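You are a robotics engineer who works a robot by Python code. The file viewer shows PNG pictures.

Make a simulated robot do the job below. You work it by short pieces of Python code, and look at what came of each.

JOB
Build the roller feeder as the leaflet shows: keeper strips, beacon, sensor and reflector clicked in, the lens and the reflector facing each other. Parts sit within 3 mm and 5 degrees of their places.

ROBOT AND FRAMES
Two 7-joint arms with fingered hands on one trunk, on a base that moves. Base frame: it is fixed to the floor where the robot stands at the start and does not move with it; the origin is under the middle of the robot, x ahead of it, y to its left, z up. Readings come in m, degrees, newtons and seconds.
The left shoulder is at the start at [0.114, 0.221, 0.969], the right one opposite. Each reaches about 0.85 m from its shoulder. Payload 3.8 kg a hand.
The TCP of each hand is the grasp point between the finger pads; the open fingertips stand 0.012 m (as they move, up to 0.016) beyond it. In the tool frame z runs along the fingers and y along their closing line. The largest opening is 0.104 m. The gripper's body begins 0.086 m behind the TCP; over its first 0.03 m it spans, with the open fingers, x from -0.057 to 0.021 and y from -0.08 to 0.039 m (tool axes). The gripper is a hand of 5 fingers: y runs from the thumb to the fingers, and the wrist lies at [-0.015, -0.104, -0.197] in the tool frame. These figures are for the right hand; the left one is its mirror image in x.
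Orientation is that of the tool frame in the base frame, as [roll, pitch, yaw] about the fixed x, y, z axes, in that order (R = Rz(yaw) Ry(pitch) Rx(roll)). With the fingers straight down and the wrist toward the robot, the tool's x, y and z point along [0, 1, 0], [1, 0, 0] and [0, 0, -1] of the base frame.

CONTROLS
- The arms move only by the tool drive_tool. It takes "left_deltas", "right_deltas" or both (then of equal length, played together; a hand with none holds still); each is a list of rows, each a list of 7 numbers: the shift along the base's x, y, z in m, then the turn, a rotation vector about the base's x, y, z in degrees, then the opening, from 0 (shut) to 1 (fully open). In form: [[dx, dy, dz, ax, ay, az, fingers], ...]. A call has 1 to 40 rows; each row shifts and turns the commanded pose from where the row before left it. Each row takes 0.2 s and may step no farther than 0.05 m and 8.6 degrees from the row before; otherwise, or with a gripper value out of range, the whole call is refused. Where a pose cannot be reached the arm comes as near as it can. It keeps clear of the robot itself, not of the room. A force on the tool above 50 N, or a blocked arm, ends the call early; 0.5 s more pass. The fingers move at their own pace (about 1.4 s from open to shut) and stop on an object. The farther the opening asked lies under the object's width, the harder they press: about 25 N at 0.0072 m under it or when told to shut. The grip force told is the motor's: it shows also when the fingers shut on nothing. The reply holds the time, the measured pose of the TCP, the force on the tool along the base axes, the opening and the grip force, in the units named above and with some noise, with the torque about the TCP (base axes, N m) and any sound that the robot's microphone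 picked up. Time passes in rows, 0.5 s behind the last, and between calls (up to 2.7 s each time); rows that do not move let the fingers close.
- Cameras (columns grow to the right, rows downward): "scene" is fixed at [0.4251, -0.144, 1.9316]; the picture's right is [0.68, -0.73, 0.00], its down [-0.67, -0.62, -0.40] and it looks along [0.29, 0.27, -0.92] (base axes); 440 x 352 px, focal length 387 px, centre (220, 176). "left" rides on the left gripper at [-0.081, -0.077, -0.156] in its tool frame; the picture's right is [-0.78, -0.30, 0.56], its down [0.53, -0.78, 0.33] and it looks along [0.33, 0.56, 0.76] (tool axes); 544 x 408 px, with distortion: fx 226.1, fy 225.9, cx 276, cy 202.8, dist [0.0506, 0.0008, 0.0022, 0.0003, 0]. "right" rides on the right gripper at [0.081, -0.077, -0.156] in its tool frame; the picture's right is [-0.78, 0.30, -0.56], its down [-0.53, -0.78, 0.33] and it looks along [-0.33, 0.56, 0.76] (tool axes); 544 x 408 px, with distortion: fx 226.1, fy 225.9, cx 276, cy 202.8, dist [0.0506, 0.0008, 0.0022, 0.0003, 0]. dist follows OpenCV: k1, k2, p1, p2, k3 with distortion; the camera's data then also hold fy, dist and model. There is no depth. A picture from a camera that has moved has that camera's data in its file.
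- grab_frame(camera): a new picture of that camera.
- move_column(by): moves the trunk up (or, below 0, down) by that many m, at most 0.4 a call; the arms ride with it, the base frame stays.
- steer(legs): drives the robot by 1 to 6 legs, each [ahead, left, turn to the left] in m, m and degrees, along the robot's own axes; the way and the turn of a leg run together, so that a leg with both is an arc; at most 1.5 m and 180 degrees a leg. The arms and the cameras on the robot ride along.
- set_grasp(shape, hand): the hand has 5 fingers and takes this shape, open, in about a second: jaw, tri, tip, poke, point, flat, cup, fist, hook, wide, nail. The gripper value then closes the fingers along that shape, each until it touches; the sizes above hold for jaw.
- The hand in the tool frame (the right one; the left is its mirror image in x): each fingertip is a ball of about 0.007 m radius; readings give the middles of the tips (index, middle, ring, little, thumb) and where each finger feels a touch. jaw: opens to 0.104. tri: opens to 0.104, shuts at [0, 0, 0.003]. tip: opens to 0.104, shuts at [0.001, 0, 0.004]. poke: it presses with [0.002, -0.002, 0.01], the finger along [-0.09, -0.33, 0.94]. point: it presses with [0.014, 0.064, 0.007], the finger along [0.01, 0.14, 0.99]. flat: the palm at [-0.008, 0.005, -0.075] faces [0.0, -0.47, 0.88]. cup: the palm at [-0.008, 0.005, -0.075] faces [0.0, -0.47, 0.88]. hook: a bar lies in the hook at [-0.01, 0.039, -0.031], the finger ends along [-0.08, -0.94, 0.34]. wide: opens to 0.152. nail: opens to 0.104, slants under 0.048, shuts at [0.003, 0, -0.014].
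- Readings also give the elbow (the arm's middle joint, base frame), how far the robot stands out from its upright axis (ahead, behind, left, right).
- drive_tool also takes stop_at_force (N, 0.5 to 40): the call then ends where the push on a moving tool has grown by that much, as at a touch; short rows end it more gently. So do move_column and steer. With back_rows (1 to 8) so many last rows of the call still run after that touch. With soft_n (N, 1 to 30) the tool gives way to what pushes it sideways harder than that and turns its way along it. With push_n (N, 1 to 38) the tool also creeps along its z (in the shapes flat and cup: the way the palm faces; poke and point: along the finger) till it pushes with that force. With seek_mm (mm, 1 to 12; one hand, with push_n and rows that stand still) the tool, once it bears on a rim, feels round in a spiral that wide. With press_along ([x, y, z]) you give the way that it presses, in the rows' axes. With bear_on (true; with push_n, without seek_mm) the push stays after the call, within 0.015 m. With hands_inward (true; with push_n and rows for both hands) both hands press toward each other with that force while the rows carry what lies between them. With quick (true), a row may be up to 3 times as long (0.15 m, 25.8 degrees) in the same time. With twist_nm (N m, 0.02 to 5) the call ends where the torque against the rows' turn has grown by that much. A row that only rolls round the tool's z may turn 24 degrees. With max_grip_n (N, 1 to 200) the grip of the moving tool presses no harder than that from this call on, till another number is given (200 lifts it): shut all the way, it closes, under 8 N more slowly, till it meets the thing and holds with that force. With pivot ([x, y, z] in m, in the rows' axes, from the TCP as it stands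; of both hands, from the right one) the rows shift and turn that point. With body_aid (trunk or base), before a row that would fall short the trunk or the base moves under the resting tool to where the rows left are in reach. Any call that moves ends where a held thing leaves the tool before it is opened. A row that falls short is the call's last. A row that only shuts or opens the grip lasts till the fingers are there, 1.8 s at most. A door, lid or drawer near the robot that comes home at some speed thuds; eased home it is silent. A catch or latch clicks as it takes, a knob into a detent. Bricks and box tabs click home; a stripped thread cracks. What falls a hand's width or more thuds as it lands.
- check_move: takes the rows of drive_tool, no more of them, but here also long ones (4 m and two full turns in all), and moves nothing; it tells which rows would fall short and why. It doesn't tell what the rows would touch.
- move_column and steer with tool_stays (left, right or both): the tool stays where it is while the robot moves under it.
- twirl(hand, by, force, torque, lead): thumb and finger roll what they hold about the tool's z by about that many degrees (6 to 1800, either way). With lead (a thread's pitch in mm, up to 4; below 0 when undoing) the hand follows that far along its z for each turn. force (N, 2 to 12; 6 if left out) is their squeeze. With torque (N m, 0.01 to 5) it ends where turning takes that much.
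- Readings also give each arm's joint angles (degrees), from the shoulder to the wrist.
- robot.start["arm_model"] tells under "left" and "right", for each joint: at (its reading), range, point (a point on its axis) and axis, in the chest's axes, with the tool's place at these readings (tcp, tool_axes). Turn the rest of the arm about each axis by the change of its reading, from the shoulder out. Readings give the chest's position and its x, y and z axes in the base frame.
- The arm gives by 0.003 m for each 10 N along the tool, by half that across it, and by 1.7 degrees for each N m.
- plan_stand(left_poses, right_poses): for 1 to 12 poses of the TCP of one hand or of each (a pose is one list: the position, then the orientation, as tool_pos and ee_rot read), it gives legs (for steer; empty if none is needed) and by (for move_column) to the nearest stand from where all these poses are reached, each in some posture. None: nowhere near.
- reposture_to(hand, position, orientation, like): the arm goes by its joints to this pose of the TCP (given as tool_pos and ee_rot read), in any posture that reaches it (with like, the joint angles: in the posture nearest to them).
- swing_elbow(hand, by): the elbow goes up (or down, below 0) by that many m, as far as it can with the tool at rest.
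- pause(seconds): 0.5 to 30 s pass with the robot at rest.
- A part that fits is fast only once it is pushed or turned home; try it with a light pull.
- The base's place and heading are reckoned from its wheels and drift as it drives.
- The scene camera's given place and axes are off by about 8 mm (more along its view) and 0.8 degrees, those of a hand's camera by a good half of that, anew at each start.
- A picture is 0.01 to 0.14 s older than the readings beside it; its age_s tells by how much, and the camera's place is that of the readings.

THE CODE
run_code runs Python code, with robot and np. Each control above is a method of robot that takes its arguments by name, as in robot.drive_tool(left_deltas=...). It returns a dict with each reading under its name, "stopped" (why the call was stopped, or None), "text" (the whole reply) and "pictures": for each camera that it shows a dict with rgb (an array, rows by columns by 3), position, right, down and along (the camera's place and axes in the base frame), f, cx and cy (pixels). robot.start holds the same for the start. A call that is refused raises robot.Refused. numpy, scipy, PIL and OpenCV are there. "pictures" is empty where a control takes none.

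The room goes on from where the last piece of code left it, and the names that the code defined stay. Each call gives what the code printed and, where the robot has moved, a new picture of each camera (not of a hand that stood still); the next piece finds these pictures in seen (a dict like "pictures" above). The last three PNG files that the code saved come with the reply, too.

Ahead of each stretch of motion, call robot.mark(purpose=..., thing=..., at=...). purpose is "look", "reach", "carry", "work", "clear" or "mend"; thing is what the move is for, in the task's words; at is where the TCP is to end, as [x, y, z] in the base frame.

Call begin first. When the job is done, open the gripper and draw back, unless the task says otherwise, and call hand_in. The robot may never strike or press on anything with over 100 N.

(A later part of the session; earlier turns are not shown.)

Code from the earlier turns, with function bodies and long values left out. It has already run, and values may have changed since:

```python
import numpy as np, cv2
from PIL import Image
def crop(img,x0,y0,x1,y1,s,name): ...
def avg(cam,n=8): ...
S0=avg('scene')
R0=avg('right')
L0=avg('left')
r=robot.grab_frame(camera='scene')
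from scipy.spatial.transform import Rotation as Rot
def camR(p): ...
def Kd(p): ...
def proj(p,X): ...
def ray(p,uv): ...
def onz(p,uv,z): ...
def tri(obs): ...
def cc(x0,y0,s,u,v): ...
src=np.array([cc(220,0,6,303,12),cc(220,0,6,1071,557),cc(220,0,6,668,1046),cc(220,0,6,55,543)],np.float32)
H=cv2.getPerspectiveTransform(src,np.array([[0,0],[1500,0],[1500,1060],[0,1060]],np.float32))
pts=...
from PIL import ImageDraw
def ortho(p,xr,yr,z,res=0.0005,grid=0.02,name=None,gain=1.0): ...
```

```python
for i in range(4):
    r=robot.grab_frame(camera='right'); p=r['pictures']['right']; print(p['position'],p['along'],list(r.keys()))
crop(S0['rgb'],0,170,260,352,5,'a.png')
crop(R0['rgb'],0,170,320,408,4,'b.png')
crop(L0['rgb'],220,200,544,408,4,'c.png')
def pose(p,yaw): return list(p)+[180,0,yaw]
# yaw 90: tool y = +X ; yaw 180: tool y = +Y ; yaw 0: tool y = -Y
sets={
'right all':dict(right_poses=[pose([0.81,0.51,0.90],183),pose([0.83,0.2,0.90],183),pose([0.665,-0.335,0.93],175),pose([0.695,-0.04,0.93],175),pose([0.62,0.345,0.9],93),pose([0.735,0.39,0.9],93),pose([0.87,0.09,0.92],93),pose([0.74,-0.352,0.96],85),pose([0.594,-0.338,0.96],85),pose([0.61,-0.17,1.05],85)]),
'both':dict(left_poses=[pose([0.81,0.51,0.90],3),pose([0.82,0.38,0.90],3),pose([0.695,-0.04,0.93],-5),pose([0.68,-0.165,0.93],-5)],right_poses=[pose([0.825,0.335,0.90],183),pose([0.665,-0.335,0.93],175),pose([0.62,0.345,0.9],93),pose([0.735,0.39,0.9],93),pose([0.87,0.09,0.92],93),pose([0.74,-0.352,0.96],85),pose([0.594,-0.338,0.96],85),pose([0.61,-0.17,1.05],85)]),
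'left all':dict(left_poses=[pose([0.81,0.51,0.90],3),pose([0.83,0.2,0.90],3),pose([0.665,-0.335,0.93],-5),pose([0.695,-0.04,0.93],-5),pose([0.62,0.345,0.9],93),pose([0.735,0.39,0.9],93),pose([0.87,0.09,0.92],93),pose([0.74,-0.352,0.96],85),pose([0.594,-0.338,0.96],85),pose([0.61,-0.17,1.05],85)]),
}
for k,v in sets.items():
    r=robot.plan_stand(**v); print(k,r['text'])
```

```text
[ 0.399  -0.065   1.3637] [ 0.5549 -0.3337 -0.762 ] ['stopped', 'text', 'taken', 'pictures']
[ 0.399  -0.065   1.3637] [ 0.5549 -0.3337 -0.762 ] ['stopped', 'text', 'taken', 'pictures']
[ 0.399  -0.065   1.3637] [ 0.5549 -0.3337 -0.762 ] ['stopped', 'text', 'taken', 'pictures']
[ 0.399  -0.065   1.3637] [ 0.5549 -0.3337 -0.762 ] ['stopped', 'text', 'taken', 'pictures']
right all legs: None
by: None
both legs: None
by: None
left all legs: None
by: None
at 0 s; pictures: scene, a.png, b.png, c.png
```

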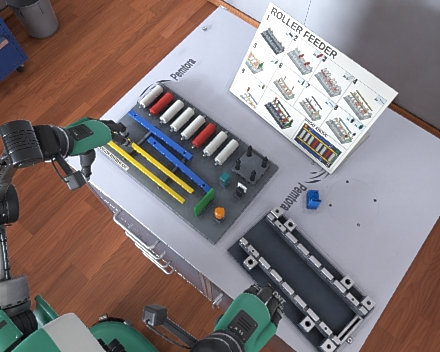

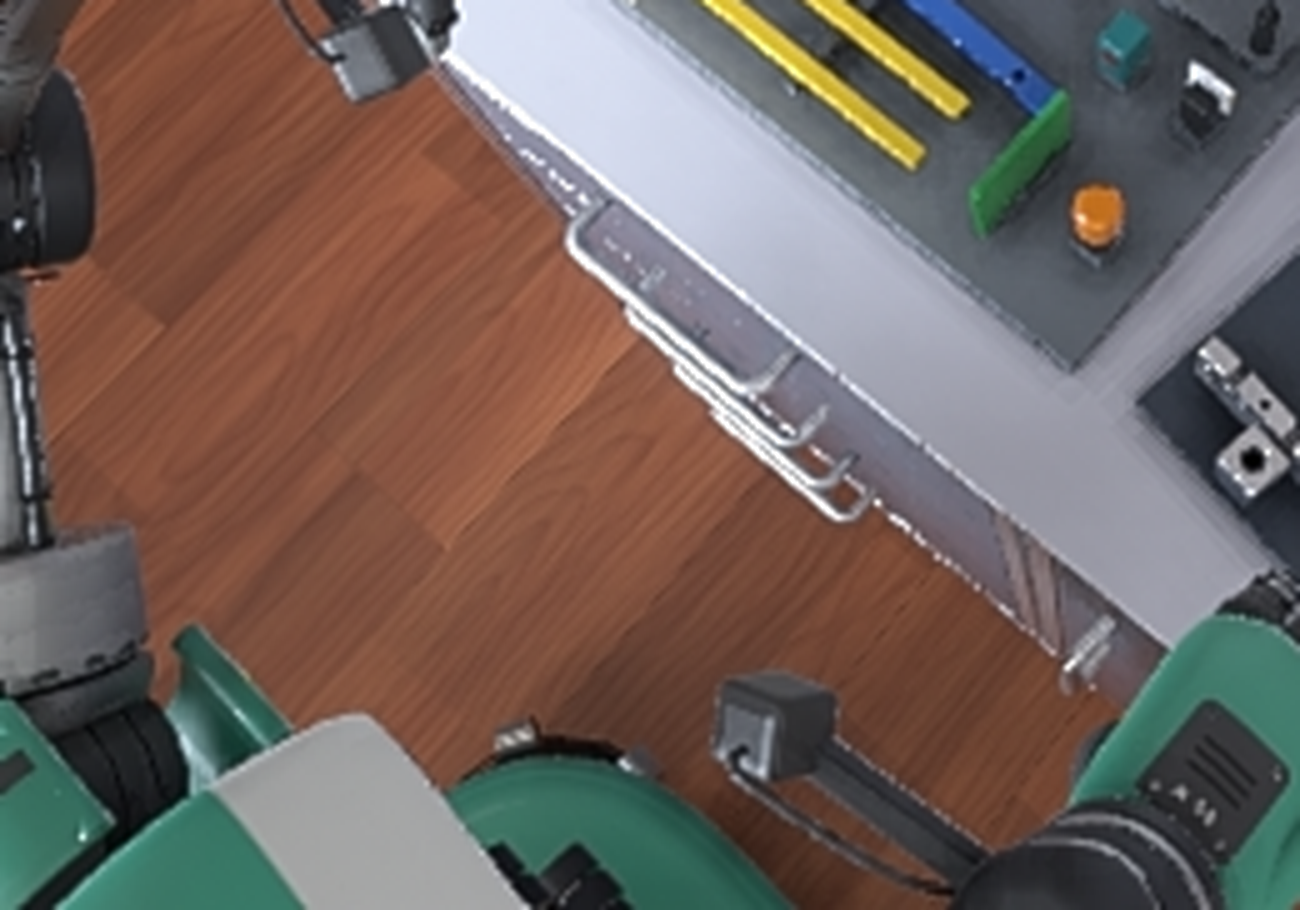

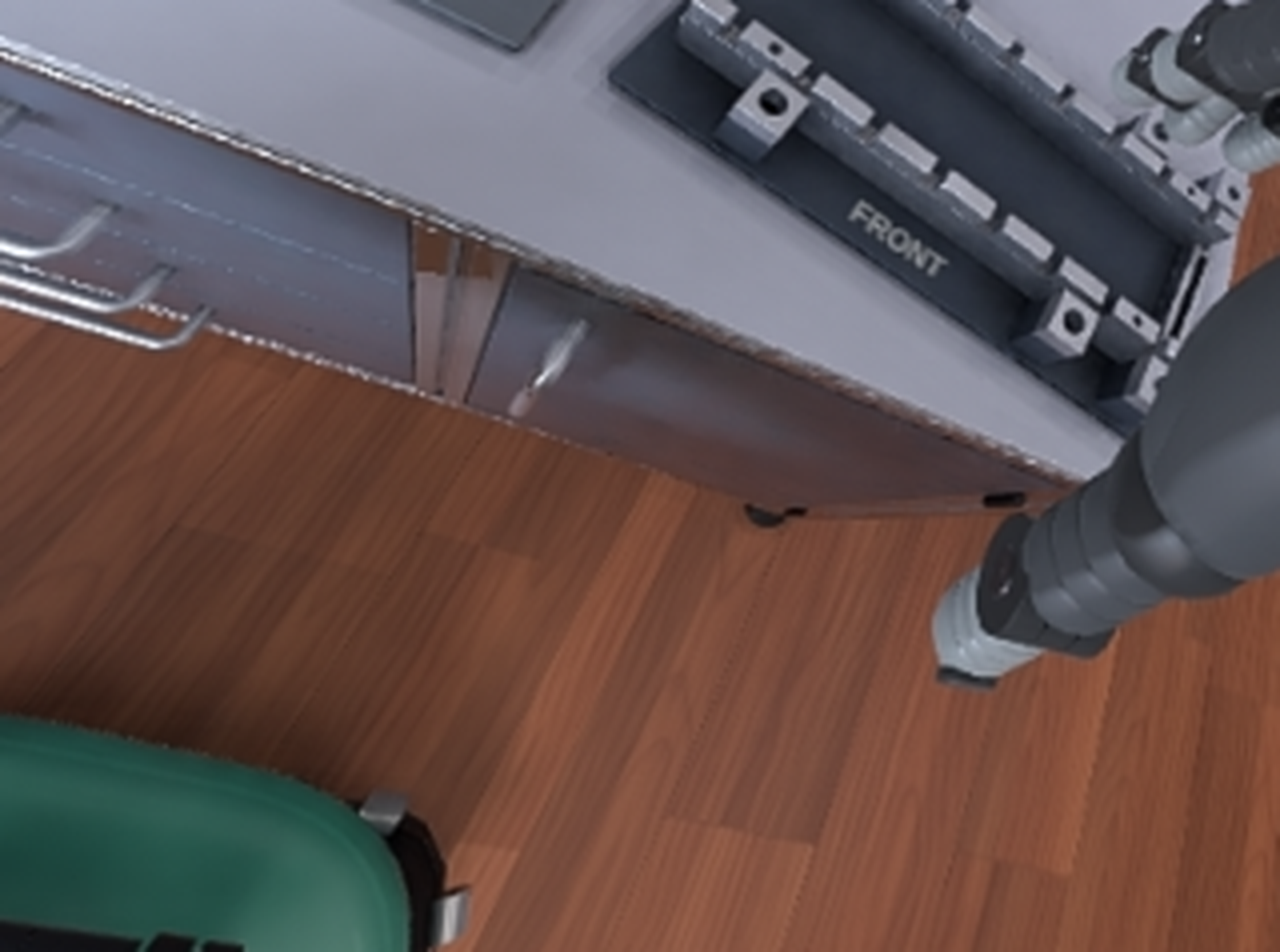

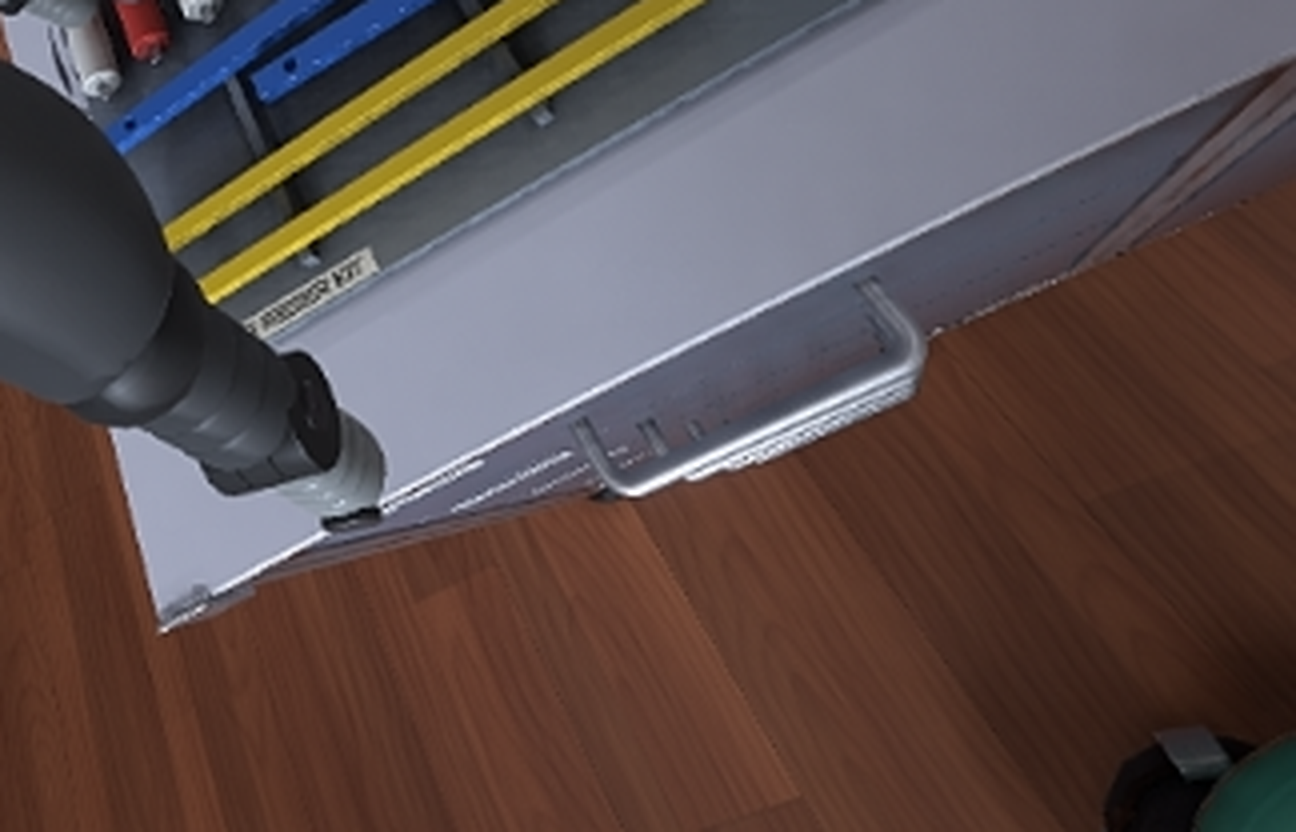

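```python
print('wheel',tri([(S0,cc(0,170,5,517,737)),(R0,cc(0,170,4,384,808))]))
print('wheel2',tri([(S0,cc(0,170,5,640,762)),(R0,cc(0,170,4,450,915))]))
print('handle',tri([(S0,cc(0,170,5,750,390)),(R0,cc(0,170,4,45,252)),(L0,cc(220,200,4,912,362))]))
print('handle low',tri([(S0,cc(0,170,5,845,518)),(R0,cc(0,170,4,170,345))]))
print('table edge',onz(S0,[cc(0,170,5,450,65),cc(0,170,5,830,378),cc(0,170,5,1160,640)],0.865))
AM=robot.start['arm_model']
def fk(side,q):
    m=AM[side]; R=np.eye(3); t=np.zeros(3); axs=[];pts=[]
    for i in range(7):
        a=np.array(m['axis'][i]);a=a/np.linalg.norm(a); p=np.array(m['point'][i])
        axs.append(R@a); pts.append(R@p+t)
        Ri=cv2.Rodrigues(a*np.radians(q[i]-m['at'][i]))[0]
        t=R@(p-Ri@p)+t; R=R@Ri
    T=np.array(m['tool_axes']).T; U,_,Vt=np.linalg.svd(T); T=U@Vt
    return R@np.array(m['tcp'])+t,R@T,np.array(axs),np.array(pts)
def ik(side,pos,R,q0,chest,it=60,margin=3):
    cp,cR=chest; pt=cR.T@(np.array(pos)-cp); Rt=cR.T@R
    rg=np.array(AM[side]['range']); lo=rg[:,0]+margin;hi=rg[:,1]-margin; q=np.clip(np.array(q0,float),lo,hi)
    for k in range(it):
        p,Rc,ax,pts=fk(side,q); e=np.r_[pt-p,0.3*cv2.Rodrigues(Rt@Rc.T)[0].ravel()]
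        if np.linalg.norm(e)<2e-4: break
        J=np.vstack([np.cross(ax,p-pts).T,0.3*ax.T]); act=np.ones(7)
        for _ in range(3):
            Ja=J*act; dq=np.degrees(Ja.T@np.linalg.solve(Ja@Ja.T+2e-4*np.eye(6),e))
            bad=((q<=lo+1e-6)&(dq<0))|((q>=hi-1e-6)&(dq>0))
            if not bad.any(): break
            act[bad]=0
        m=np.abs(dq).max(); dq*=min(1,15/m) if m>0 else 1
        q=np.clip(q+dq,lo,hi)
    return q,np.linalg.norm(e),cR@pts[3]+cp
def Rrpy(r): return Rot.from_euler('xyz',r,degrees=True).as_matrix()
def Rz(a): return Rot.from_euler('z',a,degrees=True).as_matrix()
chest0=(np.array(robot.start['chest position']),np.array(robot.start['chest axes']).T)
def chest_at(bx,by,bh=0,ch=None):
    ch=ch or chest0
    return (Rz(bh)@ch[0]+np.array([bx,by,0]),Rz(bh)@ch[1])
for s in ('left','right'):
    p,R,_,_=fk(s,AM[s]['at']); print(chest0[1]@p+chest0[0])
for s in ('left','right'):
    for yaw in (0,45,90,135,180):
        ch=chest_at(0.12,0); line=[]
        for x in (0.62,0.68,0.75,0.82,0.87):
            ok=[]
            for y in np.arange(-0.8,0.81,0.05):
                q,e,el=ik(s,[x,y,0.92],Rrpy([180,0,yaw]),AM[s]['at'],ch,it=40)
                if e<1e-3: ok.append(y)
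            line.append((x,round(min(ok),2),round(max(ok),2),len(ok)) if ok else (x,None))
        print(s,yaw,[tuple(None if v is None else float(v) for v in l) for l in line])
```

```text
wheel (array([ 0.3967, -0.0493,  1.5449]), [array([ 24.73, -23.36]), array([ 38.66, -60.95])])
wheel2 (array([ 0.388 , -0.0504,  1.4245]), [array([ 16.74, -11.1 ]), array([  86.93, -117.79])])
handle (array([0.472 , 0.1811, 0.6931]), [array([5.72, 8.36]), array([-13.95, -11.53]), array([-0.99,  2.45])])
handle low (array([ 0.4874,  0.2509, -0.0134]), [array([1.2 , 0.33]), array([-2.23,  0.05])])
table edge [[ 0.4835  0.4389  0.865 ]
 [ 0.5057  0.1367  0.865 ]
 [ 0.5264 -0.0923  0.865 ]]
[0.5301 0.2761 1.1651]
[ 0.4746 -0.1466  1.2075]
left 0 [(0.62, -0.25, 0.5, 16.0), (0.68, -0.25, 0.45, 15.0), (0.75, -0.15, 0.4, 12.0), (0.82, 0.05, 0.15, 3.0), (0.87, None)]
left 45 [(0.62, -0.3, 0.6, 19.0), (0.68, -0.25, 0.6, 18.0), (0.75, -0.2, 0.5, 15.0), (0.82, -0.15, 0.4, 12.0), (0.87, -0.05, 0.3, 8.0)]
left 90 [(0.62, -0.2, 0.7, 19.0), (0.68, -0.2, 0.7, 19.0), (0.75, -0.2, 0.6, 17.0), (0.82, -0.1, 0.55, 14.0), (0.87, -0.05, 0.45, 11.0)]
left 135 [(0.62, -0.15, 0.8, 20.0), (0.68, -0.1, 0.75, 18.0), (0.75, -0.1, 0.7, 17.0), (0.82, 0.0, 0.6, 13.0), (0.87, 0.05, 0.5, 10.0)]
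left 180 [(0.62, -0.05, 0.8, 14.0), (0.68, 0.0, 0.75, 16.0), (0.75, 0.05, 0.65, 13.0), (0.82, 0.15, 0.5, 8.0), (0.87, None)]
right 0 [(0.62, -0.8, 0.05, 14.0), (0.68, -0.75, 0.0, 16.0), (0.75, -0.65, -0.05, 13.0), (0.82, -0.5, -0.15, 8.0), (0.87, None)]
right 45 [(0.62, -0.75, 0.15, 19.0), (0.68, -0.75, 0.1, 18.0), (0.75, -0.7, 0.1, 17.0), (0.82, -0.6, 0.0, 13.0), (0.87, -0.5, -0.05, 10.0)]
right 90 [(0.62, -0.45, 0.2, 14.0), (0.68, -0.45, 0.2, 14.0), (0.75, -0.45, 0.2, 14.0), (0.82, -0.4, 0.1, 11.0), (0.87, -0.35, 0.05, 9.0)]
right 135 [(0.62, -0.15, 0.3, 10.0), (0.68, -0.1, 0.25, 8.0), (0.75, 0.0, 0.2, 5.0), (0.82, None), (0.87, None)]
right 180 [(0.62, None), (0.68, None), (0.75, None), (0.82, None), (0.87, None)]
at 0 s; pictures: none, as the robot has not moved
```

```python
for z in (0.05,0.15,0.25):
    print(z,'R',onz(R0,[cc(0,170,4,0,715),cc(0,170,4,200,750),cc(0,170,4,384,808),cc(0,170,4,440,860),cc(0,170,4,450,915)],z)[:,:2].round(3).tolist())
    print(z,'S',onz(S0,[cc(0,170,5,460,785),cc(0,170,5,517,737),cc(0,170,5,640,762),cc(0,170,5,780,900)],z)[:,:2].round(3).tolist())
    print(z,'L',onz(L0,[cc(220,200,4,1190,750),cc(220,200,4,1105,810)],z)[:,:2].round(3).tolist())
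I1=ortho(S0,(-0.3,0.7),(-0.5,0.7),0.15,0.002,0.1); I2=ortho(R0,(-0.3,0.7),(-0.5,0.7),0.15,0.002,0.1); I3=ortho(L0,(-0.3,0.7),(-0.5,0.7),0.15,0.002,0.1)
Image.fromarray(np.hstack([np.array(I1),np.array(I2),np.array(I3)])).save('a.png')
poses=[([0.81,0.512,0.895],3),([0.81,0.512,1.0],3),([0.83,0.2,0.895],3),([0.665,-0.335,0.93],-5),([0.665,-0.335,1.0],-5),([0.695,-0.04,0.93],-5),
([0.615,0.345,0.89],93),([0.735,0.39,0.89],93),([0.87,0.09,0.92],45),([0.74,-0.352,0.97],40),([0.74,-0.352,0.97],85),([0.594,-0.338,0.97],85),([0.61,-0.17,1.05],85),([0.757,-0.185,1.05],85),([0.72,-0.318,0.95],45),([0.655,-0.352,1.03],-5)]
def evalstand(side,bx,by,bh,poses,ch0=None,verbose=False):
    ch=chest_at(bx,by,bh,ch0); out=[]
    for p,yaw in poses:
        q,e,el=ik(side,p,Rrpy([180,0,yaw]),AM[side]['at'],ch,it=50)
        out.append(round(e*1000) if e>1e-3 else -round(q[3]))
        if verbose: print(p,yaw,q.round(0),round(e,4),el.round(2))
    return out
for bh in (-20,-35,-50,-65):
    for by in (-0.05,0.0,0.05,0.1,0.15):
        print(bh,by,evalstand('left',0.13,by,bh,poses))
```

```text
0.05 R [[0.202, 0.122], [0.207, -0.018], [0.198, -0.18], [0.173, -0.251], [0.139, -0.286]]
0.05 S [[0.079, 0.329], [0.141, 0.323], [0.203, 0.224], [0.21, 0.047]]
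0.05 L [[0.19, 0.17], [0.166, 0.252]]
0.15 R [[0.217, 0.108], [0.222, -0.021], [0.213, -0.171], [0.19, -0.237], [0.158, -0.269]]
0.15 S [[0.098, 0.304], [0.156, 0.298], [0.215, 0.205], [0.222, 0.037]]
0.15 L [[0.211, 0.172], [0.188, 0.248]]
0.25 R [[0.232, 0.093], [0.237, -0.025], [0.229, -0.163], [0.207, -0.223], [0.178, -0.253]]
0.25 S [[0.116, 0.279], [0.171, 0.273], [0.227, 0.185], [0.233, 0.027]]
0.25 L [[0.231, 0.174], [0.211, 0.243]]
-20 -0.05 [111, 122, -57, -71, -62, -101, -127, -101, -78, -59, -50, -82, -104, -77, -77, -54]
-20 0.0 [77, 82, -63, -58, -45, -99, -134, -109, -79, -40, 7, -66, -95, -67, -64, -32]
-20 0.05 [29, 57, -68, -36, 6, -95, -140, -115, -78, 15, 44, 9, -85, -53, -45, 72]
-20 0.1 [5, 33, -70, 21, 91, -90, 15, -120, -76, 48, 82, 52, -72, -29, 14, 52]
-20 0.15 [-41, 12, -70, 56, 70, -82, 25, -123, -72, 84, 121, 100, -56, 25, 50, 86]
-35 -0.05 [95, 118, -63, -91, -82, -111, -122, -98, -86, -81, -76, -98, -115, -93, -95, -77]
-35 0.0 [64, 90, -71, -81, -72, -110, 3, -107, -89, -70, -61, -86, -108, -85, -85, -65]
-35 0.05 [35, 63, -76, -68, -58, -108, -139, -115, -90, -55, -39, -72, -99, -76, -73, -49]
-35 0.1 [8, 38, -80, -52, -37, -104, 17, -121, -90, -28, 35, -52, -89, -63, -57, 2]
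-35 0.15 [-42, 14, -82, -14, 20, -99, 37, -127, -88, 31, 94, 16, -77, -46, -32, 38]
-50 -0.05 [124, 145, -59, -105, -97, -115, 60, -88, -87, -97, -93, -113, 63, -104, -108, -92]
-50 0.0 [93, 115, -69, -97, -89, -116, 73, -99, -92, -88, -82, -102, 37, -98, -100, -83]
-50 0.05 [59, 86, -77, -88, -79, -115, 76, -109, -95, -77, -69, -91, 11, -91, -91, -73]
-50 0.1 [29, 59, -82, -76, -67, -113, 79, -117, -96, -64, -51, -77, -103, -82, -80, -59]
-50 0.15 [2, 34, -86, -62, -50, -109, 48, -124, -96, -45, 4, -60, -94, -71, -66, -38]
-65 -0.05 [170, 187, -41, -114, -106, -112, 84, -72, -81, -107, -106, 23, 148, 75, -117, -101]
-65 0.0 [134, 152, -57, -108, -100, -115, 111, -86, -87, -100, -97, -116, 127, 55, -111, -95]
-65 0.05 [98, 121, -68, -100, -92, -117, 134, 8, -92, -92, -87, -106, 99, 31, -104, -87]
-65 0.1 [64, 92, -76, -92, -83, -117, 212, 25, -95, -82, -74, -95, 69, 3, -95, -77]
-65 0.15 [35, 65, -82, -81, -72, -115, 169, 35, -97, -69, -58, -82, 38, -86, -84, -65]
at 0 s; pictures: a.png
```

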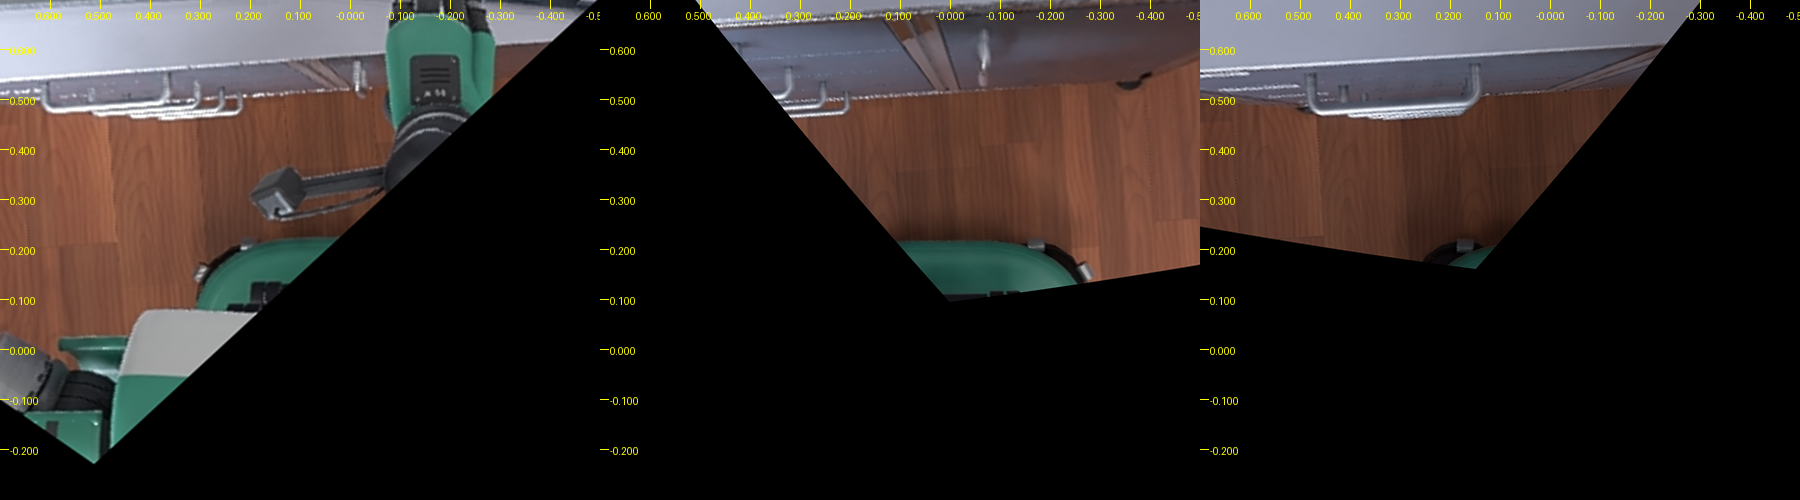

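```python
LOG=[]
state=dict(robot.start)
def upd(r,show=True):
    global state
    state=r; LOG.append(r)
    if show:
        keys=['clock','stopped','left_tool_pos','left_ee_rot','left_wrist_force','left_wrist_torque','left_width','left_grasp_force','left_joint angles','left_elbow']
        print({k:r.get(k) for k in keys})
        ex=[k for k in r if k not in robot.start]
        if ex: print({k:r[k] for k in ex})
    return r
robot.mark(purpose='reach',thing='red roller',at=[0.53,0.277,1.166])
r=upd(robot.move_column(by=0.18,tool_stays='both'),False); print(r['text'])
```

```text
clock: 3.3
left_tool_pos: [0.5291, 0.2765, 1.1636]
left_ee_rot: [-179.9, 0.1, 89.9]
left_wrist_force: [0.6, 0.1, 0.2]
left_wrist_torque: [-0.04, 0.0, 0.0]
left_width: 0.1038
left_grasp_force: 0.0
left_shape: jaw
left_fingertips: [[-0.0068, 0.0584, 0.0026], [0.0113, 0.0592, 0.0034], [0.0278, 0.0604, -0.0005], [0.0433, 0.057, -0.0185], [0.0002, -0.0586, 0.0015]]
left_joint angles: [107.5, 63.7, -72.6, 103.1, 77.9, -86.8, 38.0]
left_elbow: [0.1918, 0.4694, 1.2141]
right_tool_pos: [0.4749, -0.1469, 1.2073]
right_ee_rot: [-179.9, 0.0, 90.0]
right_wrist_force: [0.4, -0.1, 0.4]
right_wrist_torque: [-0.01, -0.01, 0.05]
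right_width: 0.1034
right_grasp_force: 0.1
right_shape: jaw
right_fingertips: [[0.0058, 0.0582, 0.0028], [-0.0115, 0.0588, 0.0046], [-0.0273, 0.0586, -0.0001], [-0.0427, 0.0563, -0.0191], [-0.0004, -0.0589, 0.0026]]
right_joint angles: [127.3, 50.6, -86.0, 110.1, -93.7, 90.8, -120.7]
right_elbow: [0.2157, -0.429, 1.287]
trunk travel left (down, up): [-0.255, 0.201]
robot x, y, heading: [0.0017, 0.0028, -0.1]
stands out: [0.606, 0.316, 0.542, 0.495]
chest position: [0.0006, -0.0001, 1.181]
chest axes: [[0.994, 0.0, -0.1091], [0.0, 1.0, 0.0], [0.1091, 0.0, 0.994]]
at 3 s; pictures: scene
```

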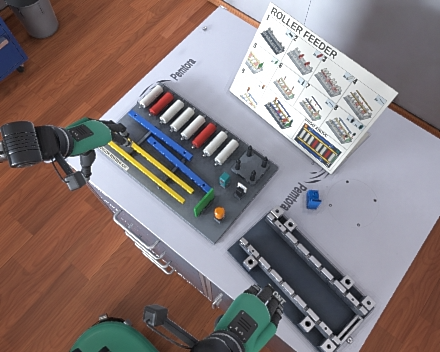

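```python
chest1=(np.array(state['chest position']),np.array(state['chest axes']).T)
for s in ('left','right'):
    p,R,_,_=fk(s,state[s+'_joint angles']); print(chest1[1]@p+chest1[0],state[s+'_tool_pos'])
def chest_i(t):
    a=np.radians(21.65+(6.26-21.65)*t); return (chest0[0]+(chest1[0]-chest0[0])*t, Rot.from_euler('y',a).as_matrix())
outl=np.array([[0.225,0.0],[0.22,0.1],[0.212,0.18],[0.185,0.25],[0.15,0.29],[0.1,0.305],[0.22,-0.1],[0.212,-0.18]])
def bxmax(bh): return 0.45-0.025-(outl@np.array([np.cos(np.radians(bh)),-np.sin(np.radians(bh))])).max()
poses=[([0.81,0.467,0.895],3),([0.81,0.512,0.895],3),([0.665,-0.335,0.93],-5),([0.665,-0.335,0.98],-5),
([0.615,0.345,0.89],93),([0.735,0.39,0.89],93),([0.87,0.145,0.92],45),([0.74,-0.352,0.97],40),([0.74,-0.352,0.97],85),([0.594,-0.338,0.97],85),([0.61,-0.17,1.05],85),([0.757,-0.185,1.05],85),([0.72,-0.318,0.95],45),([0.655,-0.352,1.0],-5)]
qL=state['left_joint angles']
def evalstand(side,bx,by,bh,poses,ch0,verbose=False):
    ch=chest_at(bx,by,bh,ch0); out=[]
    for p,yaw in poses:
        q,e,el=ik(side,p,Rrpy([180,0,yaw]),qL,ch,it=50)
        out.append(round(e*1000) if e>1e-3 else -round(q[3]))
        if verbose: print(p,yaw,q.round(0),round(e,4),el.round(2))
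    return out
for t in (1,0.5):
  for bh in (-15,-30,-45):
    for by in (0.0,0.04,0.08,0.12):
        print(t,bh,round(bxmax(bh),3),by,evalstand('left',bxmax(bh),by,bh,poses,chest_i(t)))
```

```text
[0.529  0.2763 1.1646] [0.5291, 0.2765, 1.1636]
[ 0.4739 -0.1463  1.2063] [0.4749, -0.1469, 1.2073]
1 -15 0.174 0.0 [39, 61, -37, -39, -134, -106, -70, 5, 36, -62, -104, -73, -51, -34]
1 -15 0.174 0.04 [23, 39, 15, 13, -138, -111, -71, 33, 66, 42, -96, -62, -30, 21]
1 -15 0.174 0.08 [3, 25, 43, 41, -141, -114, -70, 65, 104, 78, -86, -47, 32, 50]
1 -15 0.174 0.12 [-35, 6, 73, 71, 6, -116, -68, 98, 137, 127, -74, 7, 66, 81]
1 -30 0.14 0.0 [56, 102, -57, -58, -133, -106, -75, -49, -33, -75, -113, -84, -67, -55]
1 -30 0.14 0.04 [27, 61, -41, -42, -138, -111, -76, -23, 34, -61, -105, -75, -53, -37]
1 -30 0.14 0.08 [5, 29, 10, 7, 1, -115, -76, 30, 88, -41, -96, -64, -33, 16]
1 -30 0.14 0.12 [-35, 8, 42, 39, 13, -118, -75, 67, 133, 31, -86, -49, 27, 48]
1 -45 0.114 0.0 [55, 78, -73, -74, 10, -102, -77, -67, -59, -90, -122, -95, -81, -72]
1 -45 0.114 0.04 [35, 57, -62, -63, 8, -108, -79, -55, -42, -78, -115, -87, -71, -61]
1 -45 0.114 0.08 [79, 38, -48, -49, 5, -113, -80, -36, 11, -64, -107, -79, -59, -45]
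1 -45 0.114 0.12 [-23, 18, -20, -24, 10, -117, -80, 18, 39, -46, -98, -68, -42, 3]
0.5 -15 0.174 0.0 [16, 41, -56, -53, 3, -115, -83, -42, 19, -68, -103, -76, -64, -47]
0.5 -15 0.174 0.04 [-28, 18, -38, -32, 22, -119, -83, 15, 55, 34, -95, -65, -49, 8]
0.5 -15 0.174 0.08 [-45, -24, 21, 25, 36, -123, -83, 47, 89, 77, -85, -52, 12, 37]
0.5 -15 0.174 0.12 [-56, -44, 53, 56, 46, -126, -81, 78, 121, 119, -74, 1, 46, 68]
0.5 -30 0.14 0.0 [30, 55, -72, -69, 28, -112, -85, -62, -51, -82, -112, -87, -78, -65]
0.5 -30 0.14 0.04 [6, 33, -60, -57, 18, -117, -86, -47, -25, -69, -105, -78, -67, -51]
0.5 -30 0.14 0.08 [-37, 9, -44, -39, 29, -122, -87, -11, 25, -53, -96, -68, -53, -29]
0.5 -30 0.14 0.12 [-51, -35, 5, 13, 45, -125, -86, 41, 54, 16, -87, -56, -30, 27]
0.5 -45 0.114 0.0 [52, 89, -85, -83, 77, -104, -84, -78, -71, -97, -122, -97, -91, -80]
0.5 -45 0.114 0.04 [28, 71, -76, -74, 99, 3, -87, -67, -58, -86, -115, -90, -82, -70]
0.5 -45 0.114 0.08 [7, 30, -65, -62, 78, -117, -88, -54, -38, -74, -108, -82, -72, -58]
0.5 -45 0.114 0.12 [-37, 9, -51, -48, 57, -122, -89, -34, 15, -59, -100, -73, -59, -41]
at 3 s; pictures: none, as the robot has not moved
```

```python
def Rx(a): return Rot.from_euler('x',a,degrees=True).as_matrix()
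def Ry(a): return Rot.from_euler('y',a,degrees=True).as_matrix()
R90=Rrpy([180,0,90])
def tool(yaw=0,lean=0,pitch=0):
    # yaw from the natural heading; lean>0 swings the wrist to the right about the closing line; pitch>0 swings the wrist back
    return Rz(yaw)@Rx(lean)@Ry(-pitch)@R90
print(tool(0,20,0)@np.array([0.015,-0.104,-0.197]),tool(0,0,20)@np.array([0.015,-0.104,-0.197]))
def rowsfrom(p0,R0,targets,g=1):
    rows=[]
    for p,R in targets:
        rows.append(list(np.array(p)-p0)+list(Rot.from_matrix(R@R0.T).as_rotvec(degrees=True))+[g]); p0=np.array(p);R0=R
    return [[float(x) for x in r] for r in rows]
def test(bx,by,bh,T,rt):
    W=Rz(-bh); tr=lambda p,R:(W@(np.array(p)-[bx,by,0]),W@R)
    L=rowsfrom(np.array(state['left_tool_pos']),Rrpy(state['left_ee_rot']),[tr(*t) for t in T])
    Rr=rowsfrom(np.array(state['right_tool_pos']),Rrpy(state['right_ee_rot']),[tr(*rt)]*len(T))
    print(robot.check_move(left_deltas=L,right_deltas=Rr)['text'])
    ch=chest_at(bx,by,bh,chest1)
    print([ (lambda a:(round(a[1]*1000),-round(a[0][3])))(ik('left',p,R,qL,ch)) for p,R in T])
rt=([0.36,-0.62,1.10],tool(0,0,15))
T1=[([0.81,0.467,0.95],tool(3,15)),([0.81,0.467,0.89],tool(3,15)),([0.81,0.512,0.89],tool(3,25)),([0.75,0.2,1.03],tool(0)),([0.665,-0.335,0.99],tool(-5)),([0.665,-0.335,0.94],tool(-5)),([0.665,-0.1,1.03],tool(-5)),([0.615,0.345,0.95],tool(3)),([0.615,0.345,0.885],tool(3)),([0.735,0.39,0.89],tool(3)),([0.87,0.145,0.93],tool(3))]
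T2=[([0.74,0.1,1.03],tool(3)),([0.74,-0.352,1.02],tool(-5)),([0.74,-0.352,0.96],tool(-5)),([0.594,-0.338,1.02],tool(-5)),([0.594,-0.338,0.96],tool(-5)),([0.61,-0.17,1.04],tool(-5)),([0.61,-0.17,0.96],tool(-5)),([0.757,-0.185,1.04],tool(-5)),([0.618,-0.07,0.96],tool(-5)),([0.655,-0.352,1.0],tool(-5)),([0.66,0.135,0.92],tool(3))]
for st in [(0.16,-0.08,-25),(0.18,-0.09,-15)]:
    print(st); test(*st,T1,rt); test(*st,T2,rt)
```

```text
[-0.104  -0.0533  0.1902] [-0.1651  0.015   0.1495]
(0.16, -0.08, -25)
right hand would fall short: row 1, 2, 3, 4, 5, 6, 7, 8, 9, 10, 11 (row 1: joint 7 at its end (1 is at the shoulder); short by 0.067 m and 7.0 degrees; another posture of the arm reaches the last pose; with body_aid the robot looks for a place from which the rows are in reach)
left fingertips at the last pose, as now bent (base frame): [[0.604, 0.527, 0.93], [0.597, 0.542, 0.929], [0.589, 0.558, 0.933], [0.58, 0.569, 0.952], [0.498, 0.477, 0.93]]
right fingertips at the last pose, as now bent (base frame): [[0.458, -0.374, 1.113], [0.467, -0.389, 1.113], [0.473, -0.405, 1.117], [0.473, -0.422, 1.134], [0.358, -0.428, 1.084]]
[(0, -75), (0, -72), (0, -69), (0, -117), (0, -85), (0, -85), (0, -127), (0, -126), (0, -123), (0, -96), (0, -90)]
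right hand would fall short: row 1, 2, 3, 4, 5, 6, 7, 8, 9, 10, 11 (row 1: joint 7 at its end (1 is at the shoulder); short by 0.066 m and 7.0 degrees; another posture of the arm reaches the last pose; with body_aid the robot looks for a place from which the rows are in reach)
left fingertips at the last pose, as now bent (base frame): [[0.418, 0.429, 0.92], [0.41, 0.444, 0.919], [0.403, 0.46, 0.923], [0.394, 0.471, 0.942], [0.312, 0.379, 0.921]]
right fingertips at the last pose, as now bent (base frame): [[0.458, -0.374, 1.113], [0.467, -0.389, 1.113], [0.473, -0.405, 1.117], [0.473, -0.422, 1.134], [0.358, -0.428, 1.084]]
[(0, -123), (0, -65), (0, -65), (0, -94), (0, -95), (0, -126), (0, -127), (0, -97), (0, -140), (0, -83), (0, -139)]
(0.18, -0.09, -15)
right hand would fall short: row 1, 2, 3, 4, 5, 6, 7, 8, 9, 10, 11 (row 1: joint 7 at its end (1 is at the shoulder); short by 0.092 m and 5.0 degrees; another posture of the arm reaches the last pose; with body_aid the robot looks for a place from which the rows are in reach)
left fingertips at the last pose, as now bent (base frame): [[0.664, 0.418, 0.93], [0.66, 0.435, 0.929], [0.655, 0.451, 0.933], [0.648, 0.465, 0.952], [0.551, 0.388, 0.93]]
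right fingertips at the last pose, as now bent (base frame): [[0.364, -0.444, 1.113], [0.37, -0.46, 1.113], [0.373, -0.477, 1.117], [0.371, -0.493, 1.134], [0.257, -0.479, 1.084]]
[(0, -73), (0, -71), (0, -67), (0, -114), (0, -81), (0, -80), (0, -124), (0, -126), (0, -123), (0, -95), (0, -86)]
right hand would fall short: row 1, 2, 3, 4, 5, 6, 7, 8, 9, 10, 11 (row 1: joint 7 at its end (1 is at the shoulder); short by 0.092 m and 6.0 degrees; another posture of the arm reaches the last pose; with body_aid the robot looks for a place from which the rows are in reach)
left fingertips at the last pose, as now bent (base frame): [[0.464, 0.354, 0.92], [0.459, 0.371, 0.919], [0.455, 0.387, 0.923], [0.448, 0.401, 0.942], [0.351, 0.324, 0.921]]
right fingertips at the last pose, as now bent (base frame): [[0.364, -0.444, 1.113], [0.37, -0.46, 1.113], [0.373, -0.477, 1.117], [0.371, -0.493, 1.134], [0.257, -0.479, 1.084]]
[(0, -120), (0, -58), (0, -58), (0, -90), (0, -91), (0, -122), (0, -123), (0, -93), (0, -136), (0, -78), (0, -136)]
at 3 s; pictures: scene
```

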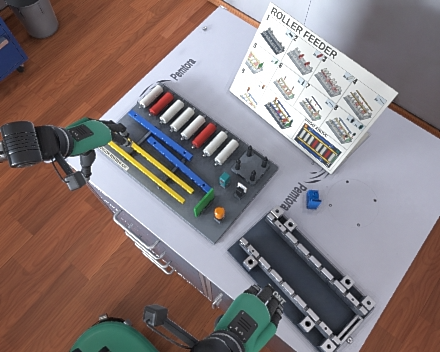

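```python
print('shelf foot',onz(R0,[[362,330],[362,400],[325,165]],0.0))
robot.mark(purpose='reach',thing='red roller',at=[0.755,0.0,1.164])
r=upd(robot.steer(legs=[[0.176,-0.054,-20]]),False); print(r['text'])
```

```text
shelf foot [[ 0.8402 -1.7557  0.    ]
 [ 0.4243 -1.7945  0.    ]
 [ 2.1399 -1.0232  0.    ]]
clock: 5.8
left_tool_pos: [0.7557, -0.0056, 1.1646]
left_ee_rot: [-179.9, 0.0, 70.0]
left_wrist_force: [-0.3, -0.6, -0.3]
left_wrist_torque: [-0.03, 0.03, 0.02]
left_width: 0.1038
left_grasp_force: 0.0
left_shape: jaw
left_fingertips: [[-0.0068, 0.0584, 0.0026], [0.0113, 0.0592, 0.0034], [0.0278, 0.0604, -0.0005], [0.0433, 0.057, -0.0185], [0.0002, -0.0586, 0.0015]]
left_joint angles: [107.6, 63.7, -72.6, 103.1, 77.9, -86.9, 38.0]
left_elbow: [0.5024, 0.2907, 1.2157]
right_tool_pos: [0.5585, -0.385, 1.2078]
right_ee_rot: [-179.9, 0.0, 69.9]
right_wrist_force: [-0.4, -0.4, 0.6]
right_wrist_torque: [-0.03, 0.02, -0.02]
right_width: 0.1034
right_grasp_force: 0.1
right_shape: jaw
right_fingertips: [[0.0058, 0.0582, 0.0028], [-0.0115, 0.0588, 0.0046], [-0.0273, 0.0586, -0.0001], [-0.0427, 0.0563, -0.0191], [-0.0004, -0.0589, 0.0026]]
right_joint angles: [127.5, 50.5, -85.9, 109.9, -93.6, 90.9, -120.7]
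right_elbow: [0.2214, -0.5595, 1.2896]
trunk travel left (down, up): [-0.253, 0.203]
robot x, y, heading: [0.1571, -0.0845, -20.0]
stands out: [0.608, 0.358, 0.542, 0.495]
chest position: [0.1626, -0.0845, 1.1819]
chest axes: [[0.9341, -0.3394, -0.1105], [0.3415, 0.9399, 0.0003], [0.1037, -0.0381, 0.9939]]
at 6 s; pictures: scene, right, left
```

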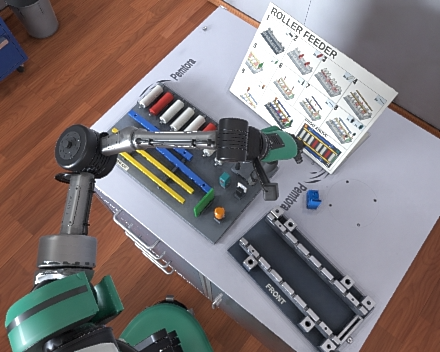

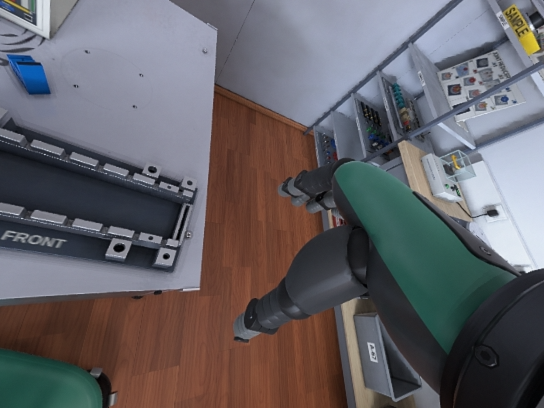

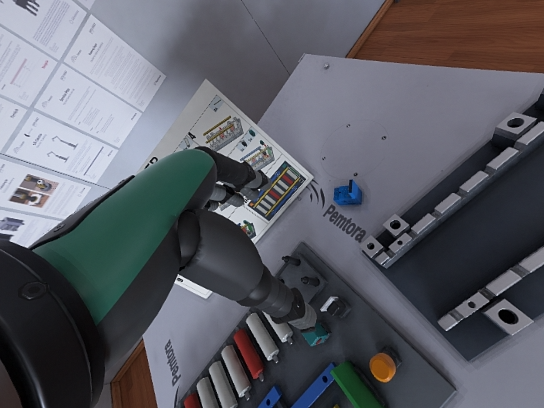

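```python
S1=avg('scene',4);R1=avg('right',10);L1=avg('left',8)
for p in (R1,L1): print(p['position'],p['along'])
crop(R1['rgb'],0,110,220,300,6,'a.png')
crop(L1['rgb'],340,90,544,370,5,'b.png')
crop(L1['rgb'],170,220,430,408,6,'c.png')
```

```text
[ 0.5163 -0.2812  1.3643] [ 0.407  -0.5012 -0.7636]
[ 0.655  -0.0553  1.3219] [ 0.6358  0.125  -0.7617]
at 6 s; pictures: a.png, b.png, c.png
```

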